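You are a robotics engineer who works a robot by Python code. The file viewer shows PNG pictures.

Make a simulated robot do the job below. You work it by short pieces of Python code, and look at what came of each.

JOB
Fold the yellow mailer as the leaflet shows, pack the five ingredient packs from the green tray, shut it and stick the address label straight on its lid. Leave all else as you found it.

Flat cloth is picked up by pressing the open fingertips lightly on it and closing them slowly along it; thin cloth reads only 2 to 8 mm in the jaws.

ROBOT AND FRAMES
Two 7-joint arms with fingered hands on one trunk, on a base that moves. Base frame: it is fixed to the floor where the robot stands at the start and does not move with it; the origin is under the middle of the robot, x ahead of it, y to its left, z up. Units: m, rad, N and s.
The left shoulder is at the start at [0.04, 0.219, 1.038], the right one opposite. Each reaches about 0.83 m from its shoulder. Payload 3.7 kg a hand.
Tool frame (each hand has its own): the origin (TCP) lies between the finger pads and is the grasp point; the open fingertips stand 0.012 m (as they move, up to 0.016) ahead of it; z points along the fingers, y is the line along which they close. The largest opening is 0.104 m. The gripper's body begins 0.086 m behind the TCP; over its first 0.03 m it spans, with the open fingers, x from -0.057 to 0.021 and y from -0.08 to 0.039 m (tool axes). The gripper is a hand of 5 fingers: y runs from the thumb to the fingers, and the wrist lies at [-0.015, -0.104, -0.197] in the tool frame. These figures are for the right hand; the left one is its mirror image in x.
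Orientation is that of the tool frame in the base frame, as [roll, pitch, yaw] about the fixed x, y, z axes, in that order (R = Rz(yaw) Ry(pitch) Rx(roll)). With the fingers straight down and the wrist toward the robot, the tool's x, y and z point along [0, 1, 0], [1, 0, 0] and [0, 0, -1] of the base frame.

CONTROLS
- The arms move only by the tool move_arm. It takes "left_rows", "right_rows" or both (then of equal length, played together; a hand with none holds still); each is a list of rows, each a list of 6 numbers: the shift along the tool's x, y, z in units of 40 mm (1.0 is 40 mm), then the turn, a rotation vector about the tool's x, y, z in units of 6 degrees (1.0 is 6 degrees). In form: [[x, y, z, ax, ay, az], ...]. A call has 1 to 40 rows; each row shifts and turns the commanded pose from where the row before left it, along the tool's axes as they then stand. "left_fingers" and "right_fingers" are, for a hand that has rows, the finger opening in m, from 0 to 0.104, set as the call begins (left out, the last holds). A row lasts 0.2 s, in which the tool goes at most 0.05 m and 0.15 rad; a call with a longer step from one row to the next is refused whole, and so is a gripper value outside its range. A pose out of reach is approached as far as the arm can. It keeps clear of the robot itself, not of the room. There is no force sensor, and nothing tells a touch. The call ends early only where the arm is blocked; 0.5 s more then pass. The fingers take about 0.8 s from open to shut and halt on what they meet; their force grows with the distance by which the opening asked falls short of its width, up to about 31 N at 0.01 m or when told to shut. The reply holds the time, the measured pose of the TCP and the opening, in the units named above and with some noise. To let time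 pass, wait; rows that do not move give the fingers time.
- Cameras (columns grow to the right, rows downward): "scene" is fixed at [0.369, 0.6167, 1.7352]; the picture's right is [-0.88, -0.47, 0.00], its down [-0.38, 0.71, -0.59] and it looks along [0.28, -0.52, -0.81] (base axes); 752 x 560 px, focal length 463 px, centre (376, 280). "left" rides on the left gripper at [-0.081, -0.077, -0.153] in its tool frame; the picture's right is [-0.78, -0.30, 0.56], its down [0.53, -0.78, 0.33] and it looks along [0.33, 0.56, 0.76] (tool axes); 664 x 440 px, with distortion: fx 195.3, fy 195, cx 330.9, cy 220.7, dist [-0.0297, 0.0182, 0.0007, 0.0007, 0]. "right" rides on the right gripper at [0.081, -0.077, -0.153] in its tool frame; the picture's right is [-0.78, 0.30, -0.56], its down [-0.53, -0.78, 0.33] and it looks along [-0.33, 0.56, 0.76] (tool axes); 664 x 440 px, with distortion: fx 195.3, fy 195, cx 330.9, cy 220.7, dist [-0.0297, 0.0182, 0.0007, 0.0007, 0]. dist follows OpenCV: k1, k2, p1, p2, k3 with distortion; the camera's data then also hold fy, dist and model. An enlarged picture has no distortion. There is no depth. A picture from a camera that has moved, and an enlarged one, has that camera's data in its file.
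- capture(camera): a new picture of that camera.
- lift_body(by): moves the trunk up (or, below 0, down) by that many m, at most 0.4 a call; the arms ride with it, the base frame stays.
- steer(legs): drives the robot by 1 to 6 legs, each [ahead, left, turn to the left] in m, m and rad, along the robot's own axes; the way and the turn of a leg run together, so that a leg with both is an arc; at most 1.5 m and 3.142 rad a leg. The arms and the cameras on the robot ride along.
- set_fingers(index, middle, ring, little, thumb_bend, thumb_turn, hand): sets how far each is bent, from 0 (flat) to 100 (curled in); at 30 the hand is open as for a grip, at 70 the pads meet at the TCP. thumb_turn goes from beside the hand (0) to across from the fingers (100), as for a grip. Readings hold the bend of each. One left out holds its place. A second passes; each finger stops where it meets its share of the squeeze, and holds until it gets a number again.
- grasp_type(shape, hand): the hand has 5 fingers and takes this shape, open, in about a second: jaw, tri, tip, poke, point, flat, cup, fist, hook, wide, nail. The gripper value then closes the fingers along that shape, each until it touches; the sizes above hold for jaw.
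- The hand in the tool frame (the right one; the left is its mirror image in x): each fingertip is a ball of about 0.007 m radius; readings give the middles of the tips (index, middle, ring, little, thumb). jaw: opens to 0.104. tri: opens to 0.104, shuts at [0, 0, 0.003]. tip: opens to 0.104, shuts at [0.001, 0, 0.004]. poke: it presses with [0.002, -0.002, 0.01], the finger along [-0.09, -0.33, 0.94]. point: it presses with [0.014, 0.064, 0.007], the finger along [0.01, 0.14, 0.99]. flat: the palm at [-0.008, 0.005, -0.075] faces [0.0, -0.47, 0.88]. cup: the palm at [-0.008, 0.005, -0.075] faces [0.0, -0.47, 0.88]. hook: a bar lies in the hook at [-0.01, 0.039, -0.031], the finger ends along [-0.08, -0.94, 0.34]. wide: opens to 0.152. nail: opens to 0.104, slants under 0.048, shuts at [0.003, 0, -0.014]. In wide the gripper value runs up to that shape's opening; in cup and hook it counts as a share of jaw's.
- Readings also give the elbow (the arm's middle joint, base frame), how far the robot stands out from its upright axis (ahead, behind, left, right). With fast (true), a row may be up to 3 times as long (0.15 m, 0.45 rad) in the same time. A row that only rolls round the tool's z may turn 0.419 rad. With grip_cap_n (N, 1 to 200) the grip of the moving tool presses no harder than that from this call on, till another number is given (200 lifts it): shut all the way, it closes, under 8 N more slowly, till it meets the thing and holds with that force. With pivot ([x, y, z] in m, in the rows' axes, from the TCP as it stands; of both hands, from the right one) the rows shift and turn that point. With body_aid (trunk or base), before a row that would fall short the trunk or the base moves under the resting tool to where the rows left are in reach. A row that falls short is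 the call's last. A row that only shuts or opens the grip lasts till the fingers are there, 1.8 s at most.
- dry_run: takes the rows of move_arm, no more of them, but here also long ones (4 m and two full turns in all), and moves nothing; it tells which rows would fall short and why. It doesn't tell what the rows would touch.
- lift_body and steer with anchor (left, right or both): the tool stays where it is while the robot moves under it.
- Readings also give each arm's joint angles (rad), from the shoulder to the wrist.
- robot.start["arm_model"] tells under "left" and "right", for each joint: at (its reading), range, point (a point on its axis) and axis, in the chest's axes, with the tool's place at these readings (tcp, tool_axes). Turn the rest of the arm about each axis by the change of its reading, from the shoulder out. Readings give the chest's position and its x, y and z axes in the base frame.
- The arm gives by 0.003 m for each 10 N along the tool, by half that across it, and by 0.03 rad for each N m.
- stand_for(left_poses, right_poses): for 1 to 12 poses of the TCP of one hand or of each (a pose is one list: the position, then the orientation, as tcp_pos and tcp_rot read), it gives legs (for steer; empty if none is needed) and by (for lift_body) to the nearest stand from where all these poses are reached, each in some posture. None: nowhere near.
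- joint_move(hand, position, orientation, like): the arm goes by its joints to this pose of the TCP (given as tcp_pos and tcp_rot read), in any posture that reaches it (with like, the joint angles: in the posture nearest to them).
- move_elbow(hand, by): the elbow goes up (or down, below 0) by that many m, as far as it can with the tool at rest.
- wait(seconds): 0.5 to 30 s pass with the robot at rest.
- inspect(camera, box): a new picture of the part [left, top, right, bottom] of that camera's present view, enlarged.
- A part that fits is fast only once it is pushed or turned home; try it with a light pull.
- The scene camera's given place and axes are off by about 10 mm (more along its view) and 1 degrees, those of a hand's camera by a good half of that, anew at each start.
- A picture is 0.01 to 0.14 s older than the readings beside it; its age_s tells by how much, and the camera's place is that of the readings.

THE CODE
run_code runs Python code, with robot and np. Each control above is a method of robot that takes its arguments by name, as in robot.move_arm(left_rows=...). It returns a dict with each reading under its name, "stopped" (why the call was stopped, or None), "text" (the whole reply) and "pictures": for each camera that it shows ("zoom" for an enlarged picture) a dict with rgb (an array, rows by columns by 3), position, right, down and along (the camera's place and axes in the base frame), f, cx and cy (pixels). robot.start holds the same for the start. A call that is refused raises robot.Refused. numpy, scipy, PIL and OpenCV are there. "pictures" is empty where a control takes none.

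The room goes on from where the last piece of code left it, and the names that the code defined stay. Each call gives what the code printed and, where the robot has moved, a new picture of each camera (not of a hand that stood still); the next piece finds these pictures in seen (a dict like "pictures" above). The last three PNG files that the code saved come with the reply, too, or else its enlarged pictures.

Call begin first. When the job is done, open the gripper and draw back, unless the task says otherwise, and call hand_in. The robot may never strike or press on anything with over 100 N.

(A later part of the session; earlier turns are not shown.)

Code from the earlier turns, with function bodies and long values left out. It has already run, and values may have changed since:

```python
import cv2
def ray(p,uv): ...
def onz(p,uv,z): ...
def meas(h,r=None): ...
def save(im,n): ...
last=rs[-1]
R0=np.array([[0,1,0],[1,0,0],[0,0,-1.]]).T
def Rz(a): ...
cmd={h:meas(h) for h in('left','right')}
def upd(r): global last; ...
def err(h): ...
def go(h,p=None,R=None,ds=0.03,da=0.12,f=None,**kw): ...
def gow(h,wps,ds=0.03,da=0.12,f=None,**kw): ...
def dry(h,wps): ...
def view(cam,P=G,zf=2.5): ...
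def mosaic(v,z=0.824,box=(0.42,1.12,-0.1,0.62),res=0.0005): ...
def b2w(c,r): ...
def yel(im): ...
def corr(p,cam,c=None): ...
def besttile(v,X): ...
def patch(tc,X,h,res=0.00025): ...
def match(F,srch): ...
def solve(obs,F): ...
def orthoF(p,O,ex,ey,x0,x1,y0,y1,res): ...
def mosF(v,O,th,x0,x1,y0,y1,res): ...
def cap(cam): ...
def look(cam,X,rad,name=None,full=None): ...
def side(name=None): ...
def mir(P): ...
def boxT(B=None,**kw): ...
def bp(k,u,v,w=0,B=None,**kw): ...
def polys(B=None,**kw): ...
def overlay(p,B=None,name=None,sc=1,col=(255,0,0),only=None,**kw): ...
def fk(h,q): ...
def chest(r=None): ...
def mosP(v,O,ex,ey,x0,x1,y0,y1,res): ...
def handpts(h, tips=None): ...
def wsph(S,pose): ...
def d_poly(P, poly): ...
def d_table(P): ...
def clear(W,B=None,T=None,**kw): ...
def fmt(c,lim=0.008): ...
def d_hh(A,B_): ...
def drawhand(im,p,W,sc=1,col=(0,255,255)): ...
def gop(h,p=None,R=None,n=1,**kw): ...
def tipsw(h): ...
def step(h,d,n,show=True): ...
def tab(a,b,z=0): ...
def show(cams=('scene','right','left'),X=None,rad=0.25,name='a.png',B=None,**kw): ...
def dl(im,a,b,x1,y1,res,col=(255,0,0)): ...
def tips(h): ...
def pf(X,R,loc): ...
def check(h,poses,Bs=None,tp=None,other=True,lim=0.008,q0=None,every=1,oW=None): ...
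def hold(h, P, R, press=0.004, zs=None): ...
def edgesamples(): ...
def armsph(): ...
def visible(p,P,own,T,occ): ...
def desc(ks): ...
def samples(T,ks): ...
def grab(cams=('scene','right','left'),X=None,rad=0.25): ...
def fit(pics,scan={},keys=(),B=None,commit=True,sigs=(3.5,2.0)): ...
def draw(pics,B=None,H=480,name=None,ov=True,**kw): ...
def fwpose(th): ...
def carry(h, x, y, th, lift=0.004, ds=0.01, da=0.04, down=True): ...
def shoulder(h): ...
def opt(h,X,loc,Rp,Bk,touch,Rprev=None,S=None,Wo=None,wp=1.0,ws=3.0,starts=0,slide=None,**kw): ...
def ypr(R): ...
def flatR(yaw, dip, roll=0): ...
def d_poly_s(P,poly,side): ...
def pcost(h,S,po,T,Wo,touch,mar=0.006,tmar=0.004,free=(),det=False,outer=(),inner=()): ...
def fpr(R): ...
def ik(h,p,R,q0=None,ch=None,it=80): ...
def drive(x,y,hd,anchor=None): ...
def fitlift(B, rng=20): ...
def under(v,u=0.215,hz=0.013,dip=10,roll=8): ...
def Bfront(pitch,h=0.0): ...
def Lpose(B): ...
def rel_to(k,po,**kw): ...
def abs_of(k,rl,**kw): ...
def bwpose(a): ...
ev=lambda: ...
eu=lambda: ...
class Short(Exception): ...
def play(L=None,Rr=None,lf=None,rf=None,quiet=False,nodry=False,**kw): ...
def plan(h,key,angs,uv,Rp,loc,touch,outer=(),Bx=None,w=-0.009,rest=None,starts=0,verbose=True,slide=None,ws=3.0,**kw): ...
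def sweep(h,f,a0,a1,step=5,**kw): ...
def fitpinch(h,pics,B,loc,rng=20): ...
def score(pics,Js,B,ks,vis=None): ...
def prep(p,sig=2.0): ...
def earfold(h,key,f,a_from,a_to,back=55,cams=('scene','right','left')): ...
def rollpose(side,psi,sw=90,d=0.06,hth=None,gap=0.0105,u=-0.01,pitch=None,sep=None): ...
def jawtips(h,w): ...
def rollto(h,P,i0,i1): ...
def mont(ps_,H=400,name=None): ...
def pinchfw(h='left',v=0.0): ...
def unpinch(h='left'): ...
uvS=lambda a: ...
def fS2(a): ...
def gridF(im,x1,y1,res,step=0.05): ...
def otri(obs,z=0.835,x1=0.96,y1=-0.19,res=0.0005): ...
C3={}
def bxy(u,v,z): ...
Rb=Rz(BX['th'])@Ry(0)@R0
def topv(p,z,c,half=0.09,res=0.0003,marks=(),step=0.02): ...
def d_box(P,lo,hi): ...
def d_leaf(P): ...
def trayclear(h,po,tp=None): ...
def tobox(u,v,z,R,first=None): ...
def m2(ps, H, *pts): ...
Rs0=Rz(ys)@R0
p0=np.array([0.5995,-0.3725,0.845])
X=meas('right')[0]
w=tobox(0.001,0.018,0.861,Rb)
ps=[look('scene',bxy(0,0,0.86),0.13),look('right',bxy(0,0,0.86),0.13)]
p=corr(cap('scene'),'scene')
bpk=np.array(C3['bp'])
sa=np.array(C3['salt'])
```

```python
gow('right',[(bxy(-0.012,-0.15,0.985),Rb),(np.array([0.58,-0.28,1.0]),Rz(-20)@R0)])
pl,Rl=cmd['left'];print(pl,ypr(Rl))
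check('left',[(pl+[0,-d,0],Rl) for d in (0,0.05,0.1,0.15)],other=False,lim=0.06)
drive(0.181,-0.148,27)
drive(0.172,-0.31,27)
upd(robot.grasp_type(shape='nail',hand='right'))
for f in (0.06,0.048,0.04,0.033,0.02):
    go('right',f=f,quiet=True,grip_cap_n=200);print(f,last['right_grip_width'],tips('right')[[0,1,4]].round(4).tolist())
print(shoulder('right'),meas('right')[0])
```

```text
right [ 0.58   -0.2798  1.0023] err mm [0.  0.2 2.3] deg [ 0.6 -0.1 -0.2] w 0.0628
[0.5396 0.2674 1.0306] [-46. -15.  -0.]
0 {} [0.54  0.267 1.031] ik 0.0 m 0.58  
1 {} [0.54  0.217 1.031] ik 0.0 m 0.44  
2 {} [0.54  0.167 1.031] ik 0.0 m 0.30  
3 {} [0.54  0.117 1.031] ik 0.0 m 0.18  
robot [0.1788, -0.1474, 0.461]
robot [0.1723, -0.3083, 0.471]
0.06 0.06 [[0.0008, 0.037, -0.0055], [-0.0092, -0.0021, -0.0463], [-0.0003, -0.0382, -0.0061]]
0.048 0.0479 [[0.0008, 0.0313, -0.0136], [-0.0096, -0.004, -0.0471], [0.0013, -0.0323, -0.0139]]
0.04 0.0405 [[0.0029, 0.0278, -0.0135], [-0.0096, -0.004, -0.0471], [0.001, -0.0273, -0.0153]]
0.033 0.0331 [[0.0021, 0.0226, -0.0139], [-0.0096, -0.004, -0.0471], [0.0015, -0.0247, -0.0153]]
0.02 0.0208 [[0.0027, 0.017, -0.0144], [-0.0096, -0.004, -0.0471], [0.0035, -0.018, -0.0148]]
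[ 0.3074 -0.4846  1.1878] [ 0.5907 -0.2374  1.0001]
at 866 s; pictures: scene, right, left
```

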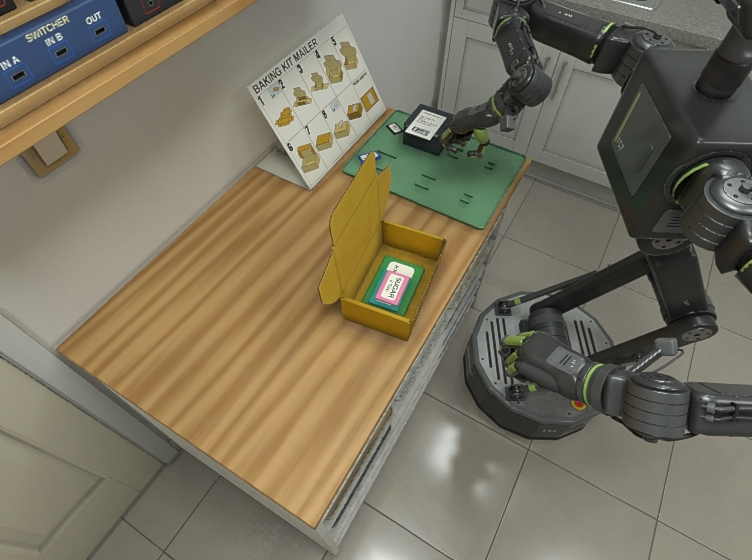

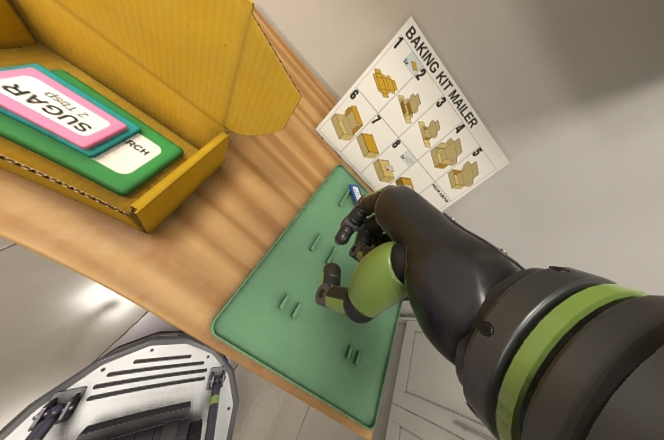

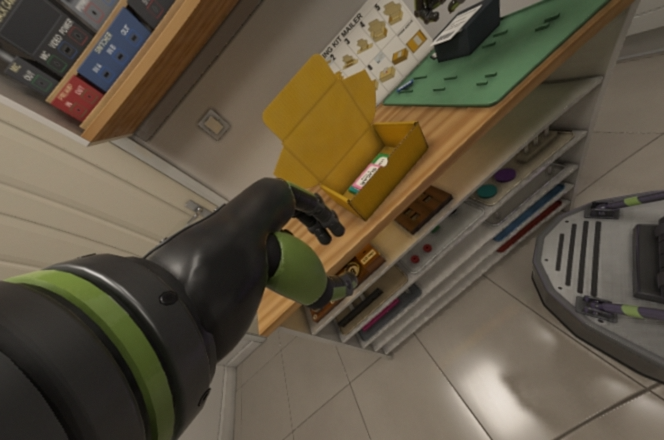

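```python
bc=bpk.mean(0);Rbp=Rz(-38.8)@R0
Pb=bc+Rz(-38.8)@np.array([0,-0.005,0]);Pb[2]=0.8175
w=[(np.array([0.75,-0.27,0.96]),Rbp),(Pb+[0,0,0.10],Rbp),(Pb+[0,0,0.035],Rbp)]
check('right',w+[(Pb,Rbp)]);print(trayclear('right',(Pb,Rbp)))
gow('right',w[:2],f=0.048)
gop('right',*w[2])
ps=[look('scene',bc,0.06),look('right',bc,0.07)]
tw=tipsw('right');print(tw)
mk=[list(t)+[0.0075] for t in tw[[0,4]]]+[list(c) for c in bpk]
save(np.hstack([cv2.resize(ps[0]['rgb'],(806,600))[:,100:706],topv(ps[0],0.831,bc,half=0.06,res=0.0002,marks=mk),topv(ps[1],0.831,bc,half=0.06,res=0.0002,marks=mk)]),'a.png')
```

```text
0 {} [ 0.75 -0.27  0.96] ik 0.1 m 0.23  
1 {} [ 0.876 -0.307  0.918] ik 0.0 m 0.52  
2 {} [ 0.876 -0.307  0.852] ik 0.0 m 0.61  
3 {} [ 0.876 -0.307  0.818] ik 0.0 m 0.65 table:3.5(4) 
{'label': (np.float64(45.6), 20), 'printer': (np.float64(48.3), 20), 'leaflet': (np.float64(36.2), 10)}
right [ 0.8752 -0.3082  0.9148] err mm [-0.6 -1.  -2.7] deg [ 0.4  0.3 -0. ] w 0.0484
right [ 0.8754 -0.3068  0.8527] err mm [-0.4  0.4  0.2] deg [-0.5  0.2 -0.1] w 0.0484
[[ 0.9005 -0.3256  0.8669]
 [ 0.8664 -0.3114  0.8999]
 [ 0.8542 -0.321   0.9093]
 [ 0.8465 -0.3293  0.9151]
 [ 0.8513 -0.286   0.8659]]
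at 871 s; pictures: scene, right, a.png
```

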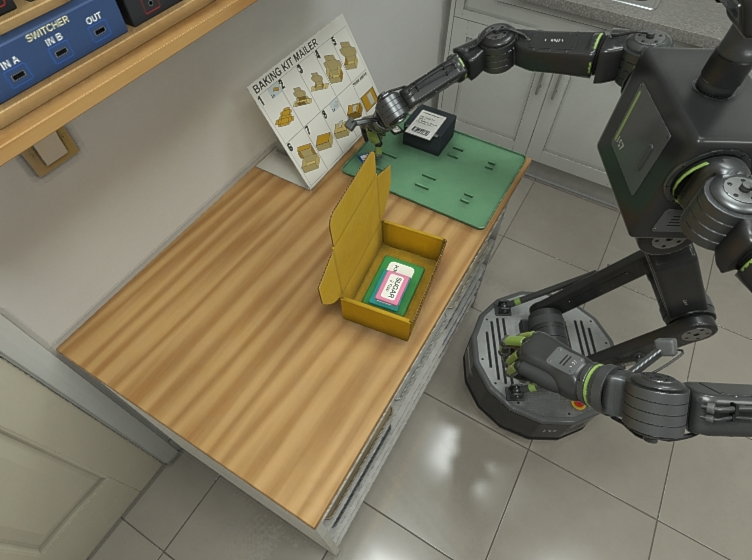

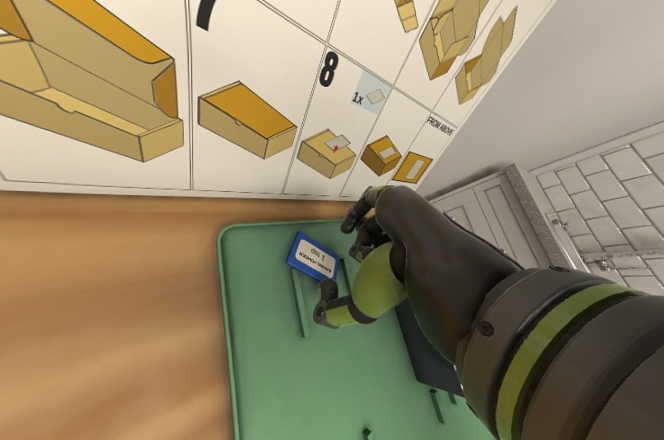

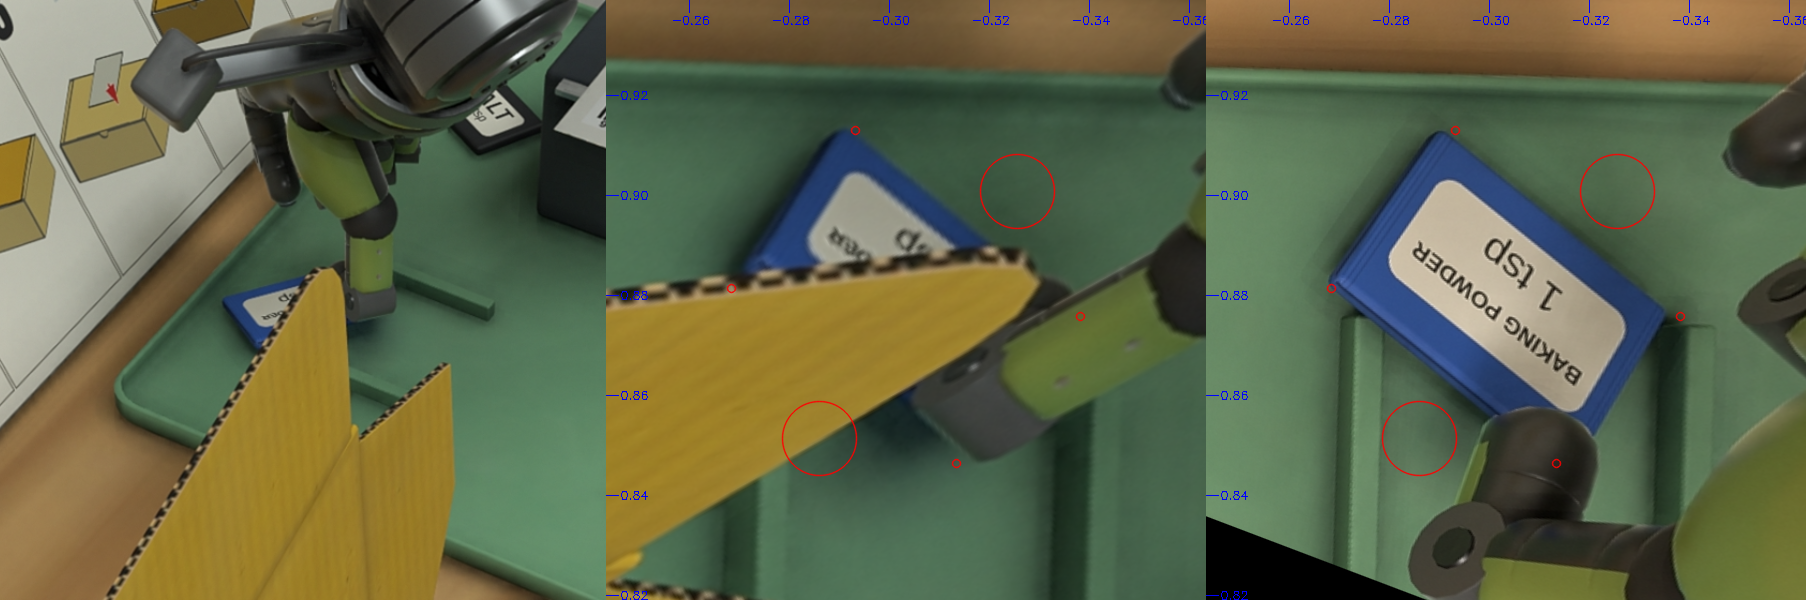

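```python
pr=corr(cap('right'),'right');P,R=meas('right')
for uv in [(329,289),(321,315),(315,317),(325,328),(352,312)]:
    o,d=ray(pr,uv);o=R.T@(o-P);d=R.T@d
    print(uv,[(o+d*(x-o[0])/d[0]).round(4) for x in (0.0,0.008)])
z=look('right',tipsw('right')[4],0.04);z2=look('scene',tipsw('right')[4],0.05)
mont([z,z2],600)
```

```text
(329, 289) [array([ 0.    , -0.0328, -0.0127]), array([ 0.008 , -0.037 , -0.0259])]
(321, 315) [array([ 0.    , -0.0549, -0.0126]), array([ 0.008 , -0.0572, -0.0258])]
(315, 317) [array([ 0.    , -0.0568, -0.0042]), array([ 0.008 , -0.0589, -0.0181])]
(325, 328) [array([ 0.    , -0.0639, -0.0236]), array([ 0.008 , -0.0654, -0.0358])]
(352, 312) [array([ 0.    , -0.0515, -0.0504]), array([ 0.008 , -0.0541, -0.0603])]
at 871 s; pictures: v81.png
```

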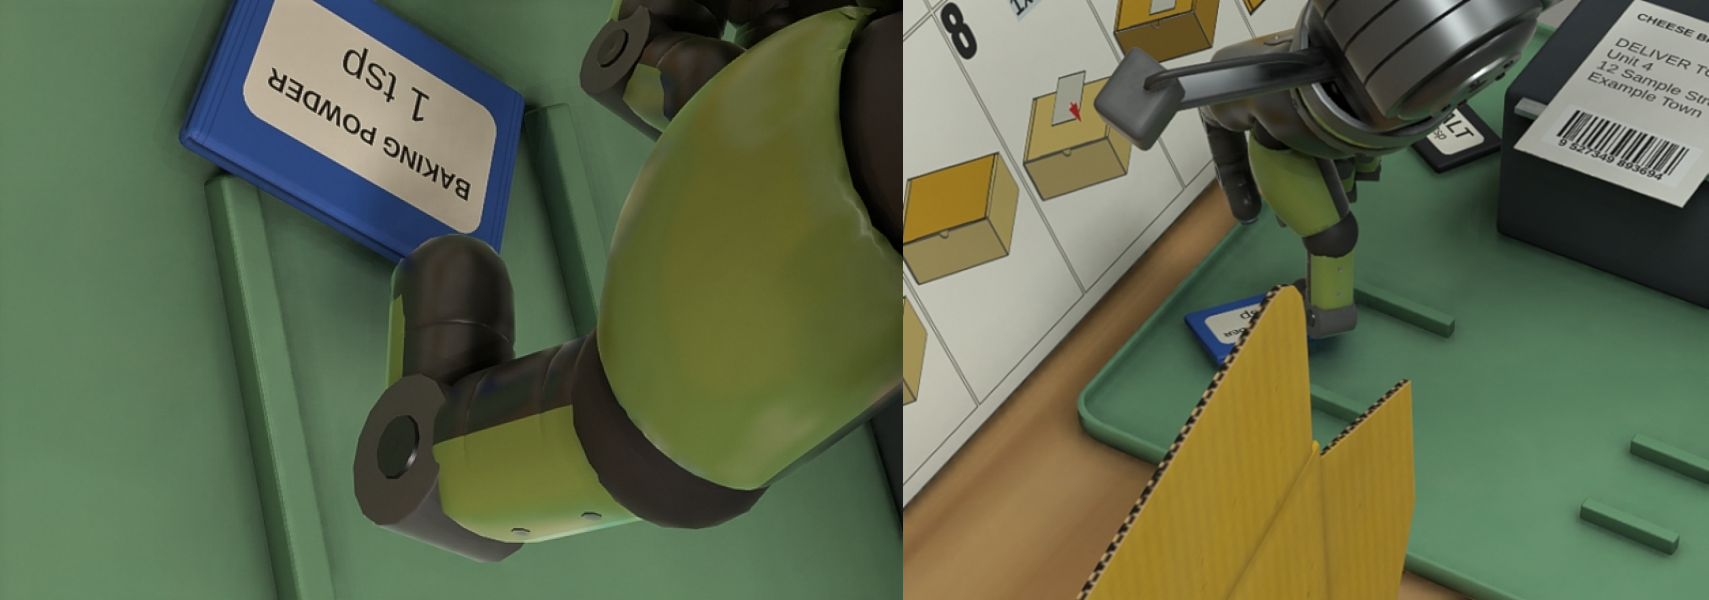

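```python
p0=cmd['right'][0]+[0.0005,0.0003,0]
for z in (0.825,0.819,0.8165):
    p0[2]=z;go('right',p0,Rbp,ds=0.007);print(tipsw('right')[[0,4]])
z1=look('right',bc,0.05)
go('right',f=0.0,grip_cap_n=5)
print(tipsw('right')[[0,4]])
z2=look('right',bc,0.05)
mont([z1,z2],600)
```

```text
right [ 0.8732 -0.3059  0.8255] err mm [-3.1  1.   0.5] deg [-0.3  0.3 -0.1] w 0.0484
[[ 0.8983 -0.3248  0.8396]
 [ 0.8491 -0.2851  0.8388]]
right [ 0.8744 -0.306   0.8234] err mm [-1.9  0.9  4.4] deg [-0.2  0.2 -0. ] w 0.0484
[[ 0.8995 -0.3249  0.8375]
 [ 0.8491 -0.2862  0.838 ]]
right [ 0.8743 -0.3056  0.8229] err mm [-2.   1.3  6.4] deg [0.5 0.2 0.1] w 0.0481
[[ 0.8995 -0.3246  0.8367]
 [ 0.849  -0.286   0.8378]]
right [ 0.8773 -0.3075  0.821 ] err mm [ 1.  -0.6  4.5] deg [-0.2 -0.3 -0.1] w 0.0344
[[ 0.8939 -0.3186  0.8347]
 [ 0.8555 -0.2889  0.8358]]
at 874 s; pictures: scene, right, v82.png
```

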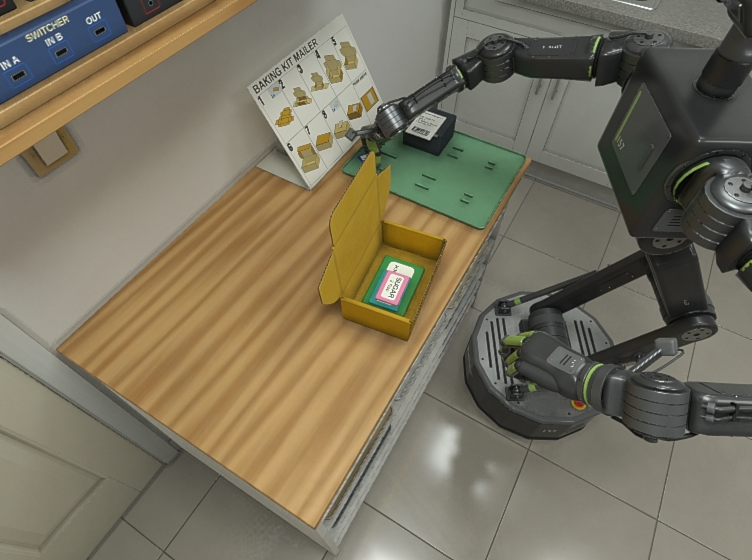

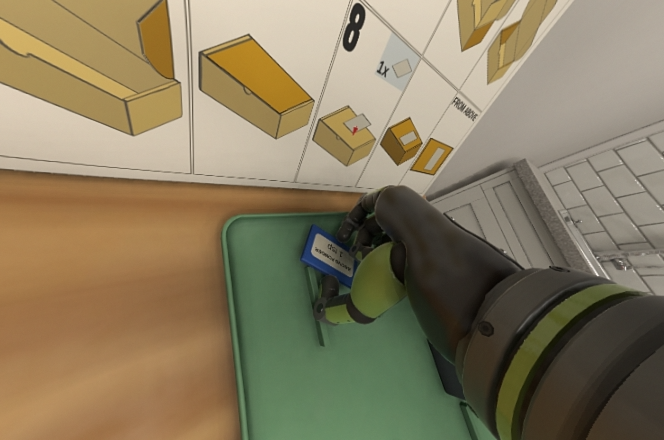

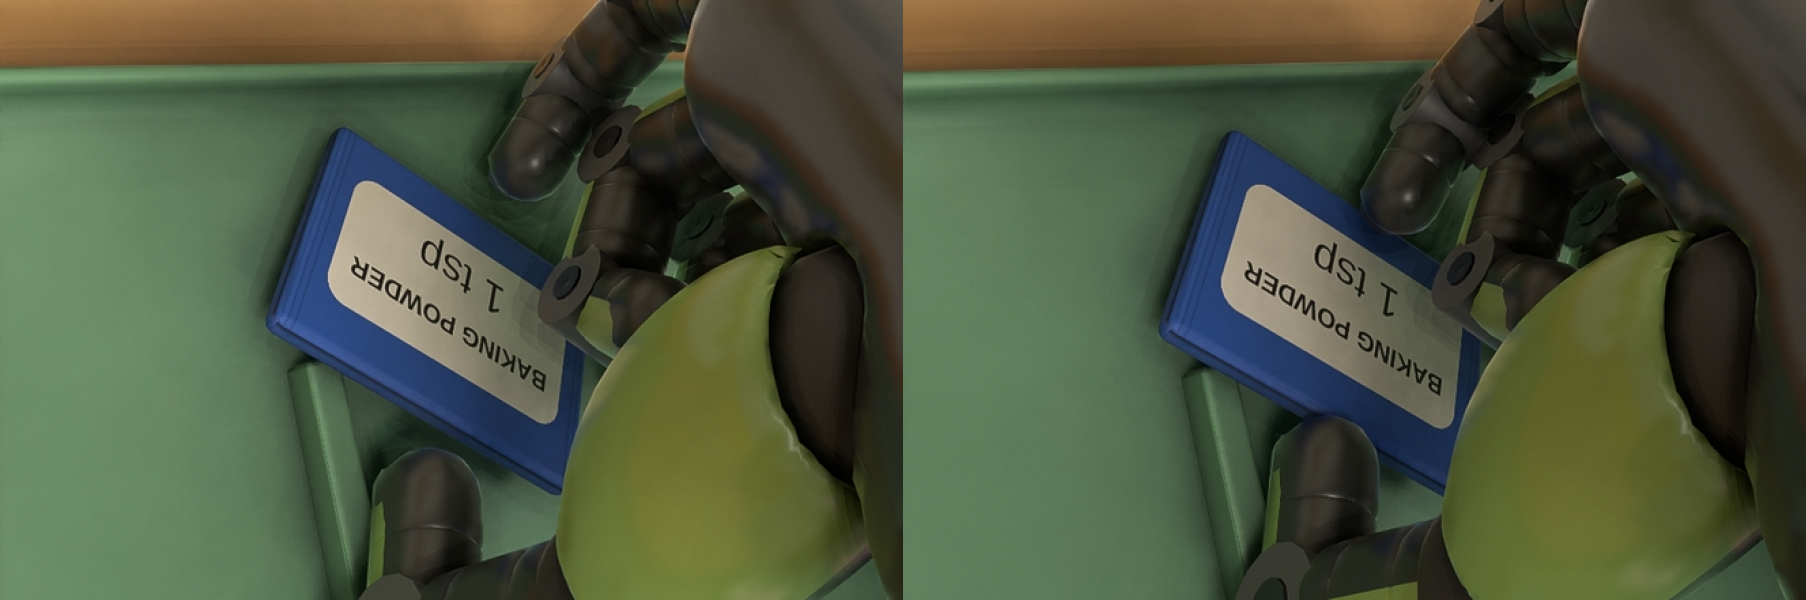

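```python
p0=cmd['right'][0].copy();p0[2]=0.8235
go('right',p0,Rbp)
go('right',f=0.048)
p0[2]=0.836;go('right',p0,Rbp,ds=0.007)
Rbp=Rz(-32)@R0
Pb=np.array([0.8735,-0.3095,0.836])
gop('right',Pb,Rbp)
ps=[look('right',bc,0.06)]
tw=tipsw('right');print(tw)
mk=[list(t)+[0.0075] for t in tw[[0,4]]]+[list(c) for c in bpk]
save(np.hstack([cv2.resize(ps[0]['rgb'],(903,600)),topv(ps[0],0.831,bc,half=0.06,res=0.0002,marks=mk)]),'a.png')
```

```text
right [ 0.8769 -0.3061  0.8234] err mm [ 0.6  0.8 -0.1] deg [-0.   0.1  0.2] w 0.0258
right [ 0.8765 -0.3063  0.8233] err mm [ 0.2  0.6 -0.2] deg [-0.1  0.1  0.2] w 0.0475
right [ 0.8749 -0.3054  0.8377] err mm [-1.4  1.5  1.7] deg [-0.1  0.1  0.2] w 0.0475
right [ 0.8757 -0.312   0.8353] err mm [ 2.2 -2.5 -0.7] deg [ 0.3 -0.1 -0.4] w 0.0475
[[ 0.9039 -0.3281  0.8496]
 [ 0.8678 -0.3173  0.882 ]
 [ 0.8567 -0.3294  0.8905]
 [ 0.8494 -0.3383  0.8966]
 [ 0.8493 -0.2938  0.85  ]]
at 878 s; pictures: scene, right, a.png
```

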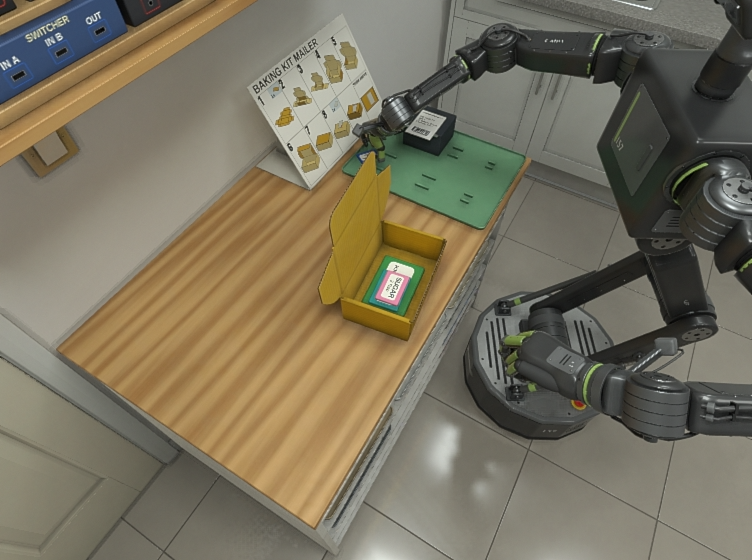

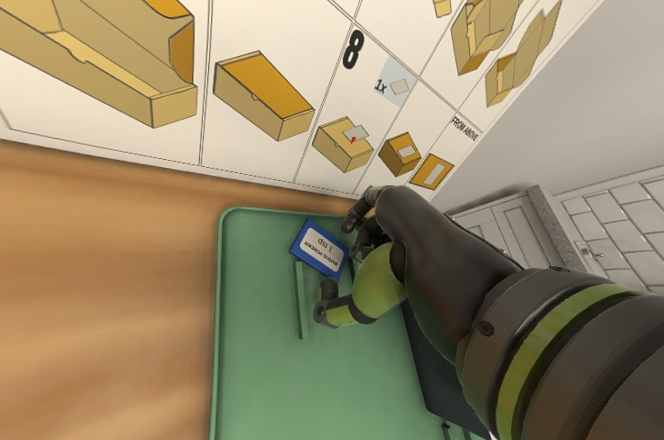

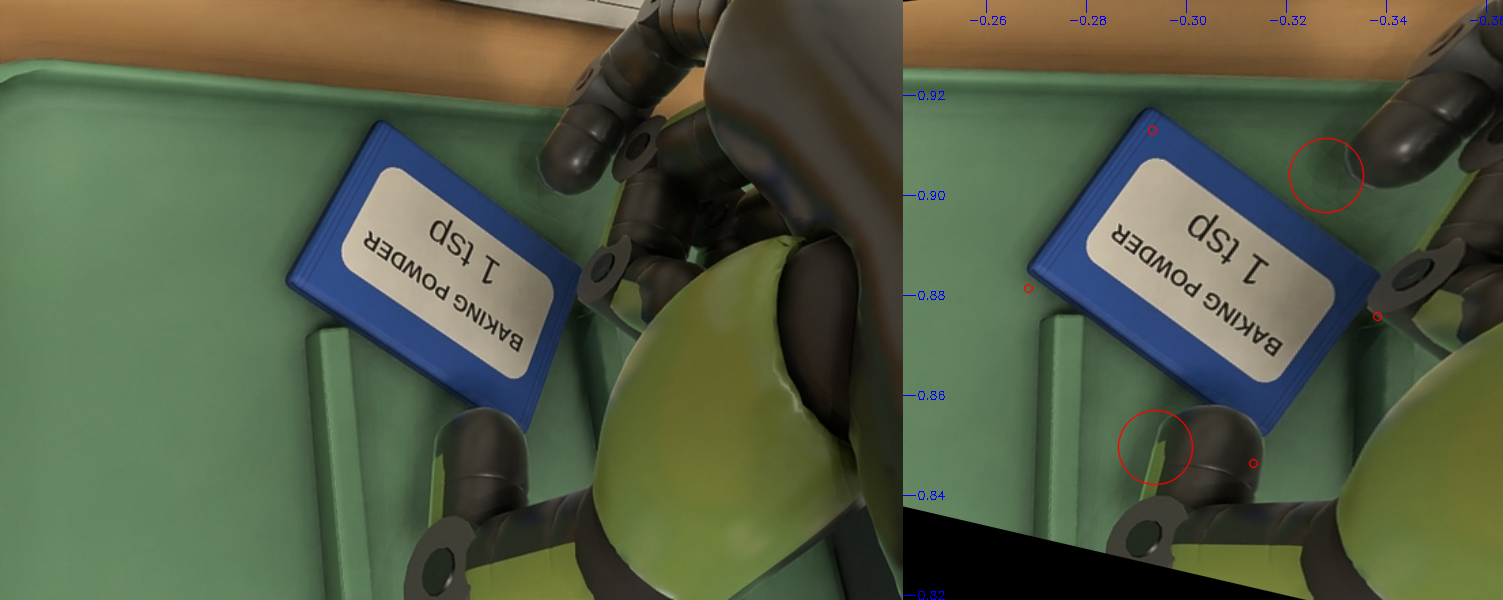

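```python
Rbp=Rz(-34.5)@R0
Pb=np.array([0.8798,-0.3122,0.832])
gop('right',Pb,Rbp)
p0=cmd['right'][0].copy();dz=p0[2]-Pb[2]
for z in (0.824,0.820,0.817):
    p0[2]=z+dz;go('right',p0,Rbp,ds=0.007);print(tipsw('right')[[0,4]])
z1=look('right',bc,0.05)
mont([z1],600)
```

```text
right [ 0.8804 -0.3123  0.8313] err mm [ 0.6 -0.1 -0.7] deg [ 0.1 -0.1  0. ] w 0.0475
right [ 0.8801 -0.3113  0.8227] err mm [ 0.3  0.9 -1.3] deg [0.1 0.  0. ] w 0.0475
[[ 0.9077 -0.3283  0.8369]
 [ 0.8545 -0.2921  0.8374]]
right [ 0.8793 -0.3133  0.8188] err mm [-0.5 -1.1 -1.2] deg [0.1 0.  0. ] w 0.0475
[[ 0.9069 -0.3303  0.833 ]
 [ 0.8537 -0.2941  0.8335]]
right [ 0.88   -0.3117  0.8182] err mm [0.2 0.5 1.2] deg [ 0.1 -0.1  0. ] w 0.0475
[[ 0.9076 -0.3288  0.8325]
 [ 0.8543 -0.2925  0.8328]]
at 881 s; pictures: scene, right, v83.png
```

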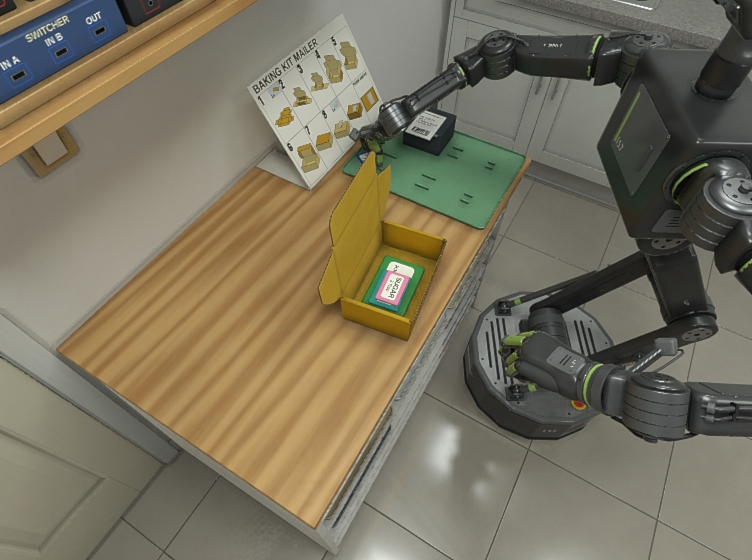

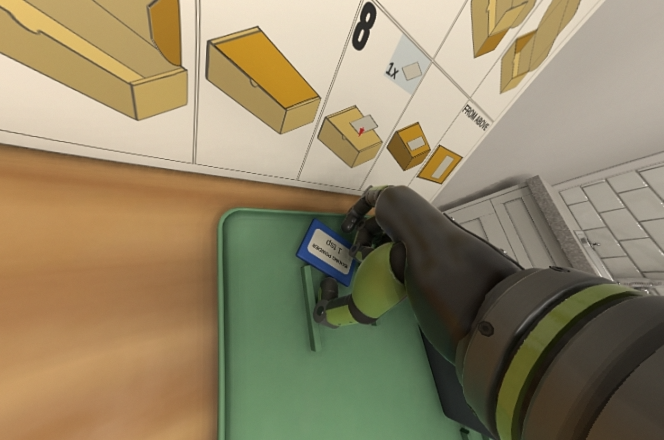

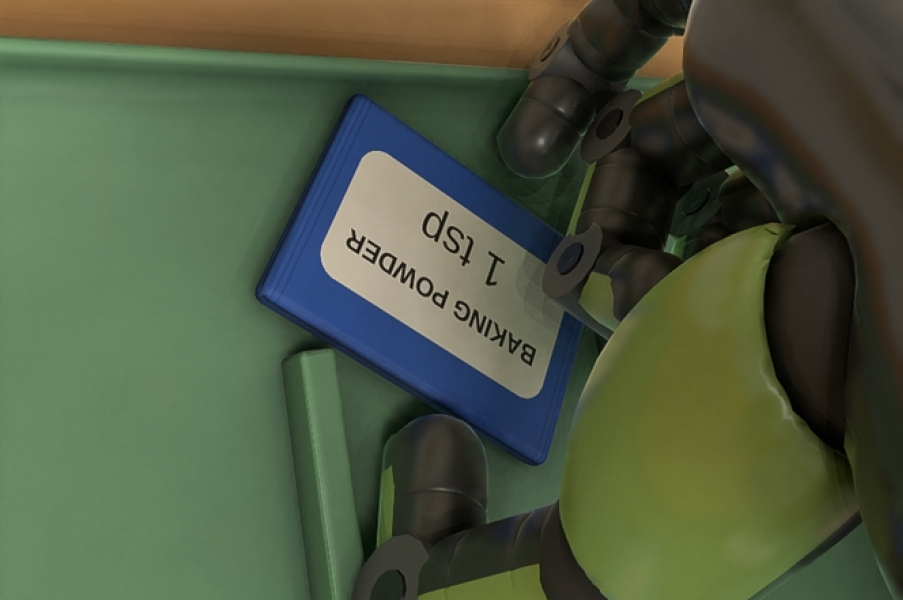

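```python
go('right',f=0.0,grip_cap_n=5)
print(tipsw('right')[[0,4]])
z1=look('right',bc,0.05)
go('right',cmd['right'][0]+[0,0,0.024],Rbp,ds=0.008)
upd(robot.wait(seconds=1));print(last['right_grip_width'])
z2=look('right',bc+[0,0,0.02],0.05)
mont([z1,z2],600)
```

```text
right [ 0.882  -0.3125  0.8198] err mm [ 2.2 -0.3  2.8] deg [-0.1 -0.3 -0. ] w 0.0415
[[ 0.9055 -0.328   0.8318]
 [ 0.8612 -0.297   0.8337]]
right [ 0.88   -0.3133  0.8407] err mm [ 0.2 -1.1 -0.3] deg [-0.1  0.  -0. ] w 0.0355
0.0355
at 884 s; pictures: scene, right, v84.png
```

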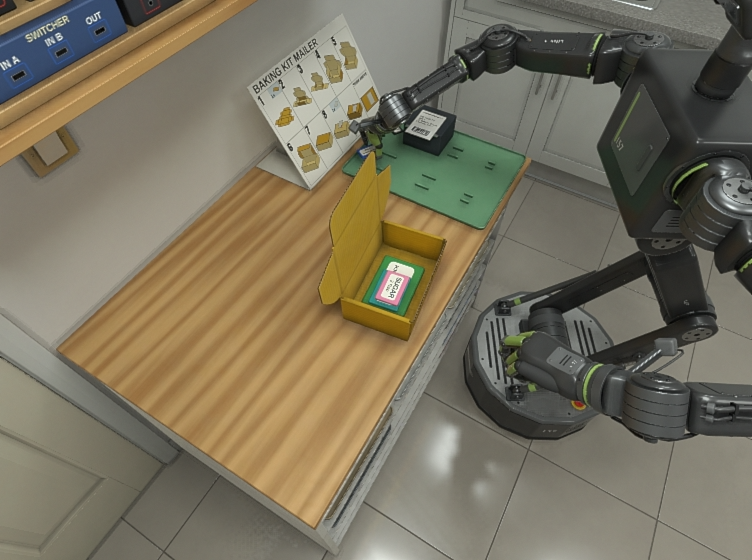

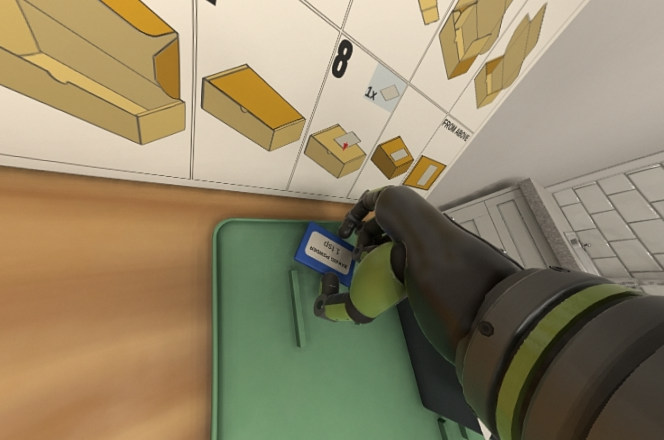

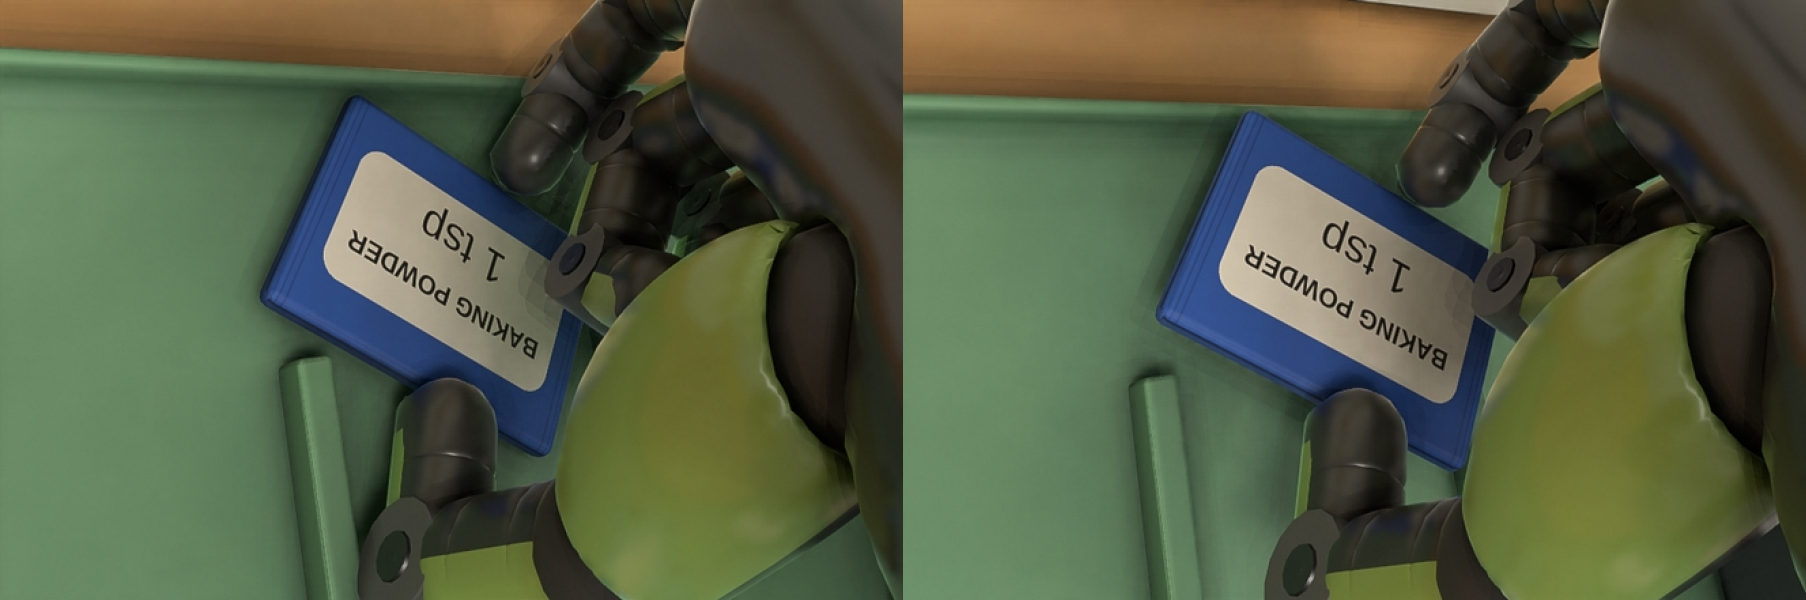

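```python
p0=cmd['right'][0].copy()
go('right',np.array([0.78,-0.28,0.845]),Rz(-25)@R0,ds=0.012)
upd(robot.wait(seconds=2));print(last['right_grip_width'],tips('right')[[0,4]])
X=tipsw('right')[[0,4]].mean(0)
ps=[look('scene',X,0.05),look('right',X,0.05)]
mont(ps,600)
```

```text
right [ 0.78   -0.2808  0.8445] err mm [ 0.  -0.8 -0.5] deg [ 0.2  0.1 -0.2] w 0.0355
0.0355 [[ 0.0015  0.0253 -0.0136]
 [ 0.0013 -0.0267 -0.0143]]
at 888 s; pictures: scene, right, v85.png
```

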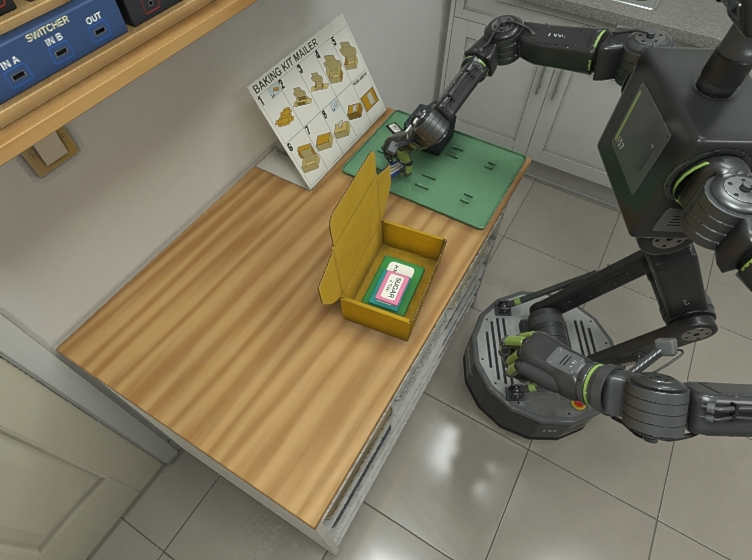

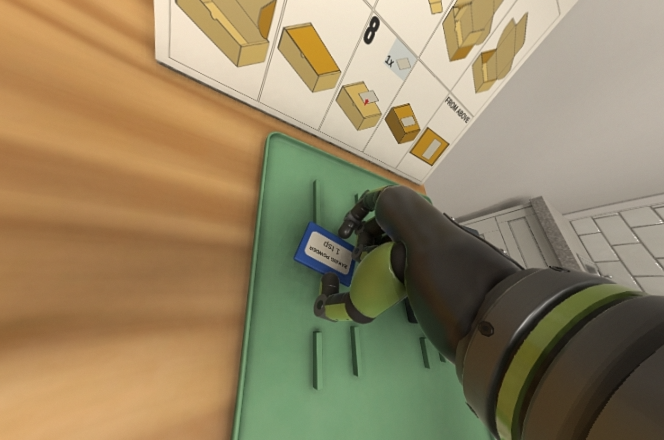

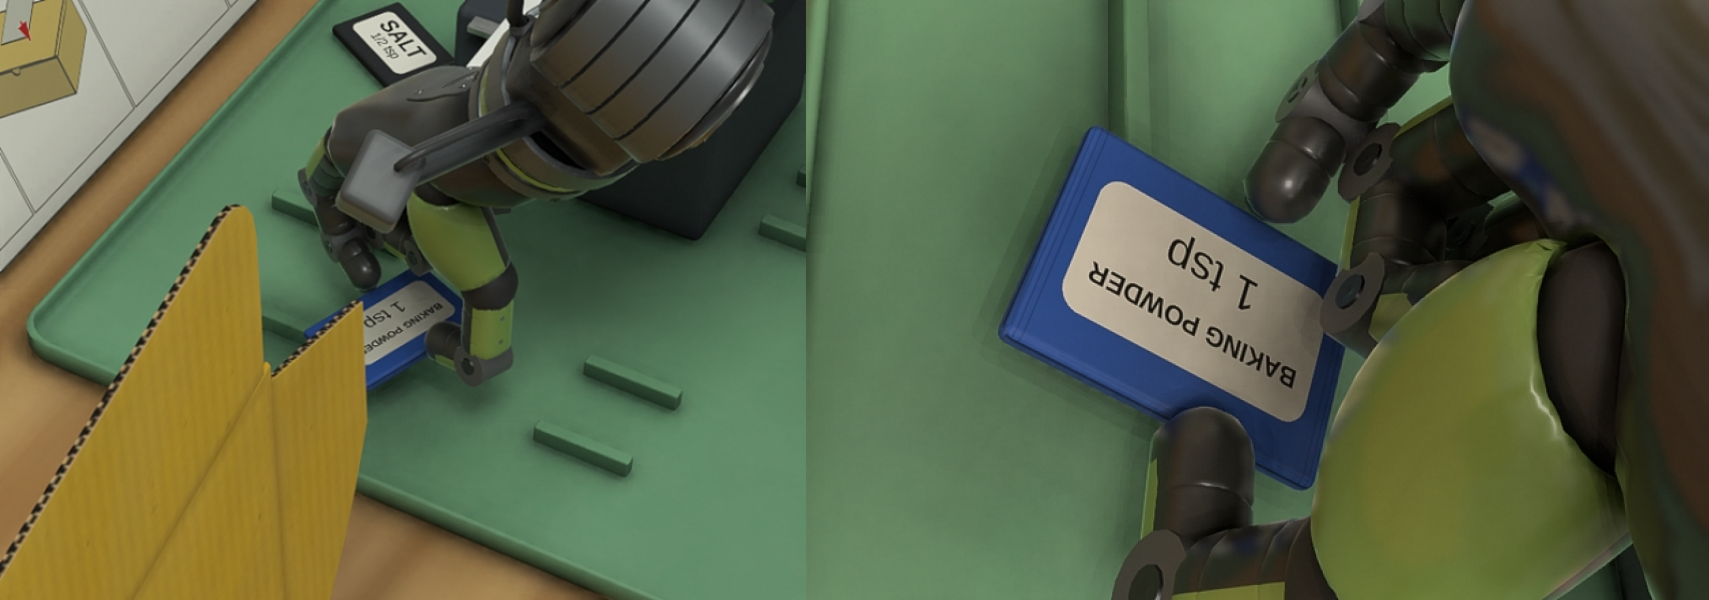

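```python
for v,z in((0.012,0.850),(-0.045,0.836)):
  for yw in (7,25,45,70,90):
    R=Rz(yw)@R0
    print(v,yw,end=' ');check('right',[(bxy(0,v,0.95),R),(bxy(0,v,z),R)],lim=0.015)
```

```text
0.012 7 0 {} [0.606 0.075 0.95 ] ik 0.0 m 0.08  
1 {} [0.606 0.075 0.85 ] ik 0.0 m 0.03  
0.012 25 0 {} [0.606 0.075 0.95 ] ik 0.0 m 0.21  
1 {} [0.606 0.075 0.85 ] ik 0.0 m 0.17  
0.012 45 0 {} [0.606 0.075 0.95 ] ik 0.0 m 0.32  
1 {} [0.606 0.075 0.85 ] ik 0.0 m 0.28  
0.012 70 0 {} [0.606 0.075 0.95 ] ik 0.0 m 0.39  
1 {} [0.606 0.075 0.85 ] ik 0.0 m 0.35  
0.012 90 0 {} [0.606 0.075 0.95 ] ik 0.2 m 0.38  
1 {} [0.606 0.075 0.85 ] ik 0.0 m 0.33  
-0.045 7 0 {} [0.613 0.018 0.95 ] ik 0.0 m 0.30  
1 {} [0.613 0.018 0.836] ik 0.0 m 0.26 fw:14.5(14) 
-0.045 25 0 {} [0.613 0.018 0.95 ] ik 0.0 m 0.41  
1 {} [0.613 0.018 0.836] ik 0.0 m 0.37 fw:13.6(14) 
-0.045 45 0 {} [0.613 0.018 0.95 ] ik 0.0 m 0.51  
1 {} [0.613 0.018 0.836] ik 0.0 m 0.47  
-0.045 70 0 {} [0.613 0.018 0.95 ] ik 0.0 m 0.58  
1 {} [0.613 0.018 0.836] ik 0.0 m 0.54 tr:11.8(14) ir:10.1(14) 
-0.045 90 0 {} [0.613 0.018 0.95 ] ik 0.1 m 0.58  
1 {} [0.613 0.018 0.836] ik 0.0 m 0.53 efr:5.7(14) sr:8.4(14) tr:2.6(14) ir:0.4(14)
at 888 s; pictures: none, as the robot has not moved
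```

```python
Rq=Rz(14)@R0
w=tobox(0.0,0.010,0.850,Rq)
go('right',*w[0],ds=0.012)
gow('right',w[1:],ds=0.018)
z1=look('right',bxy(0,0.02,0.865),0.08)
if last['right_grip_width']>0.03:
    gop('right',bxy(0.0,0.010,0.862),Rq)
    go('right',cmd['right'][0]+[0,0,-0.012],Rq,ds=0.006)
    go('right',f=0.05)
    go('right',bxy(-0.002,0.008,0.965),Rq,ds=0.012)
ps=[look('scene',bxy(0,0,0.86),0.13),look('right',bxy(0,0,0.86),0.13)]
mont(ps,600)
```

```text
0 {} [ 0.78  -0.28   0.965] ik 0.0 m 0.36  
1 {} [ 0.63  -0.25   0.965] ik 0.0 m 0.26  
2 {} [ 0.617 -0.087  0.965] ik 0.0 m 0.47  
3 {} [0.606 0.073 0.965] ik 0.0 m 0.14  
4 {} [0.606 0.073 0.875] ik 0.0 m 0.11 lid:18.3(10) 
5 {} [0.606 0.073 0.85 ] ik 0.0 m 0.10 fw:15.6(14) bw:16.9(10) 
right [ 0.7786 -0.2804  0.9634] err mm [-1.4 -0.4 -1.6] deg [ 0.2  0.1 -0.2] w 0.0357
right [0.6057 0.0729 0.8759] err mm [-0.4  0.1  0.9] deg [ 0.1  0.1 -0. ] w 0.0352
right [0.6057 0.0711 0.8614] err mm [-0.4 -1.7 -0.6] deg [ 0.1  0.1 -0. ] w 0.0352
right [0.6054 0.0741 0.8509] err mm [-0.7  1.3  0.9] deg [ 0.1 -0.1 -0. ] w 0.0365
right [0.6067 0.0742 0.8502] err mm [0.6 1.4 0.2] deg [-0.1  0.1  0. ] w 0.0499
right [0.6051 0.0706 0.962 ] err mm [ 0.7  0.  -3. ] deg [-0.  -0.1  0. ] w 0.0498
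at 903 s; pictures: scene, right, v86.png
```

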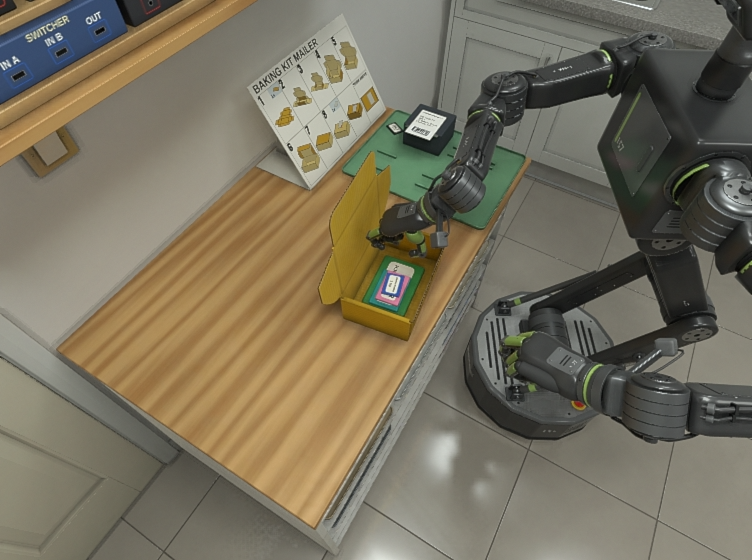

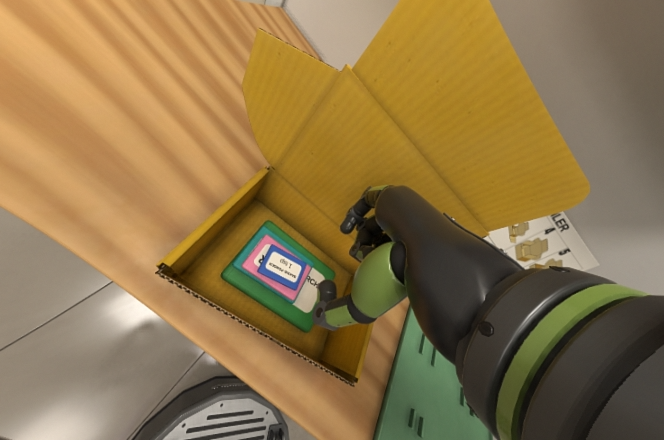

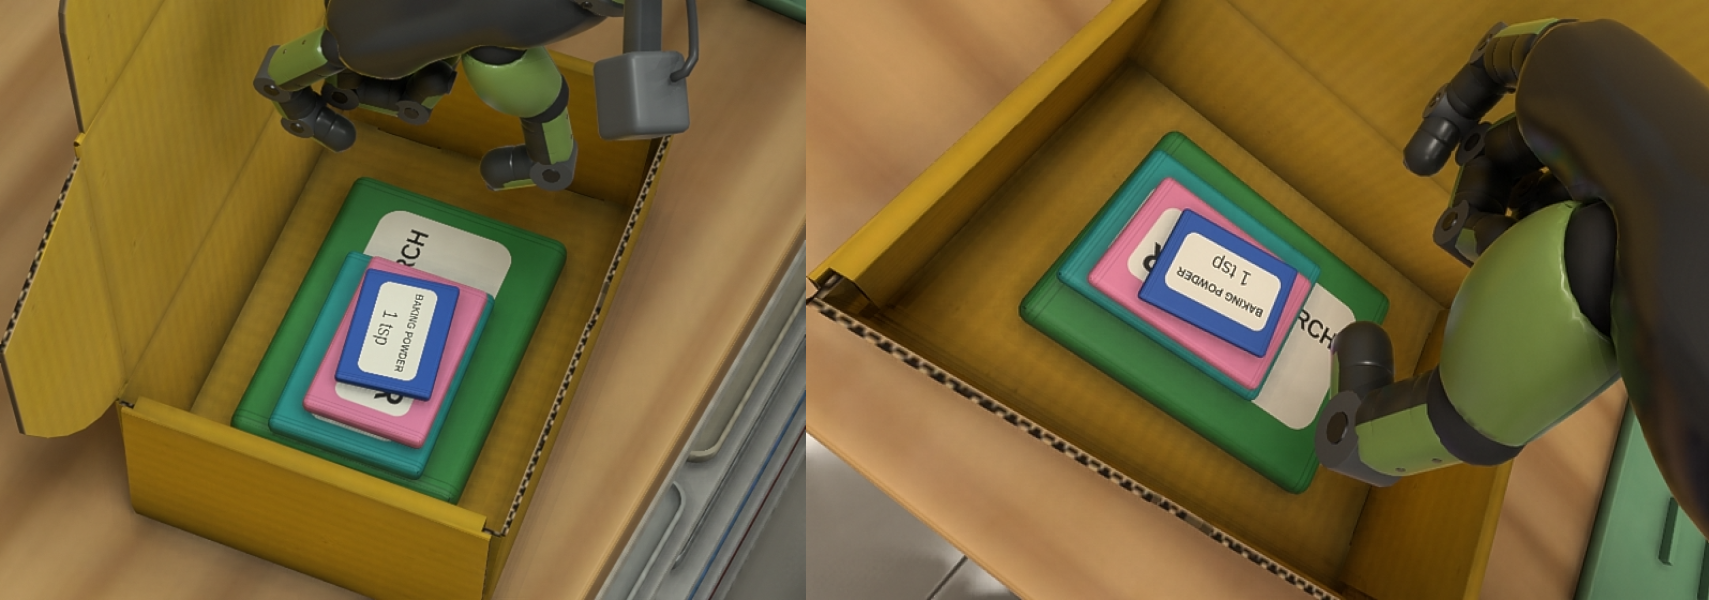

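```python
s0=sa.mean(0);s0[2]=0.8175
for yw in (52,59,66):
    R=Rz(yw)@R0;check('right',[(s0+[0,0,0.12],R),(s0,R)],lim=0.0);print(yw,trayclear('right',(s0,R)),trayclear('right',(s0+[0,0,0.05],R)))
Rsa=Rz(62)@R0
w=[(bxy(-0.012,-0.15,0.98),Rq),(np.array([0.68,-0.30,0.99]),Rz(35)@R0),(s0+[0,0,0.15],Rsa)]
print(dry('right',w+[(s0,Rsa)]))
```

```text
0 {} [ 0.877 -0.459  0.938] ik 0.0 m 1.04  
1 {} [ 0.877 -0.459  0.818] ik 0.0 m 0.94  
52 {'label': (np.float64(20.8), 14), 'printer': (np.float64(-3.3), 14), 'leaflet': (np.float64(35.8), 13)} {'label': (np.float64(29.7), 14), 'printer': (np.float64(11.8), 14), 'leaflet': (np.float64(61.3), 13)}
0 {} [ 0.877 -0.459  0.938] ik 0.0 m 0.94  
1 {} [ 0.877 -0.459  0.818] ik 0.0 m 0.86  
59 {'label': (np.float64(25.8), 14), 'printer': (np.float64(1.7), 14), 'leaflet': (np.float64(35.9), 13)} {'label': (np.float64(34.5), 14), 'printer': (np.float64(15.5), 14), 'leaflet': (np.float64(61.5), 13)}
0 {} [ 0.877 -0.459  0.938] ik 0.1 m 0.87  
1 {} [ 0.877 -0.459  0.818] ik 0.0 m 0.79  
66 {'label': (np.float64(31.4), 14), 'printer': (np.float64(7.4), 14), 'leaflet': (np.float64(36.7), 13)} {'label': (np.float64(39.9), 14), 'printer': (np.float64(19.8), 14), 'leaflet': (np.float64(62.2), 13)}
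every row is in reach
right fingertips at the last pose, as now bent (base frame): [[0.89, -0.431, 0.829], [0.883, -0.466, 0.863], [0.895, -0.477, 0.871], [0.904, -0.483, 0.877], [0.86, -0.488, 0.829]]
at 903 s; pictures: scene
```

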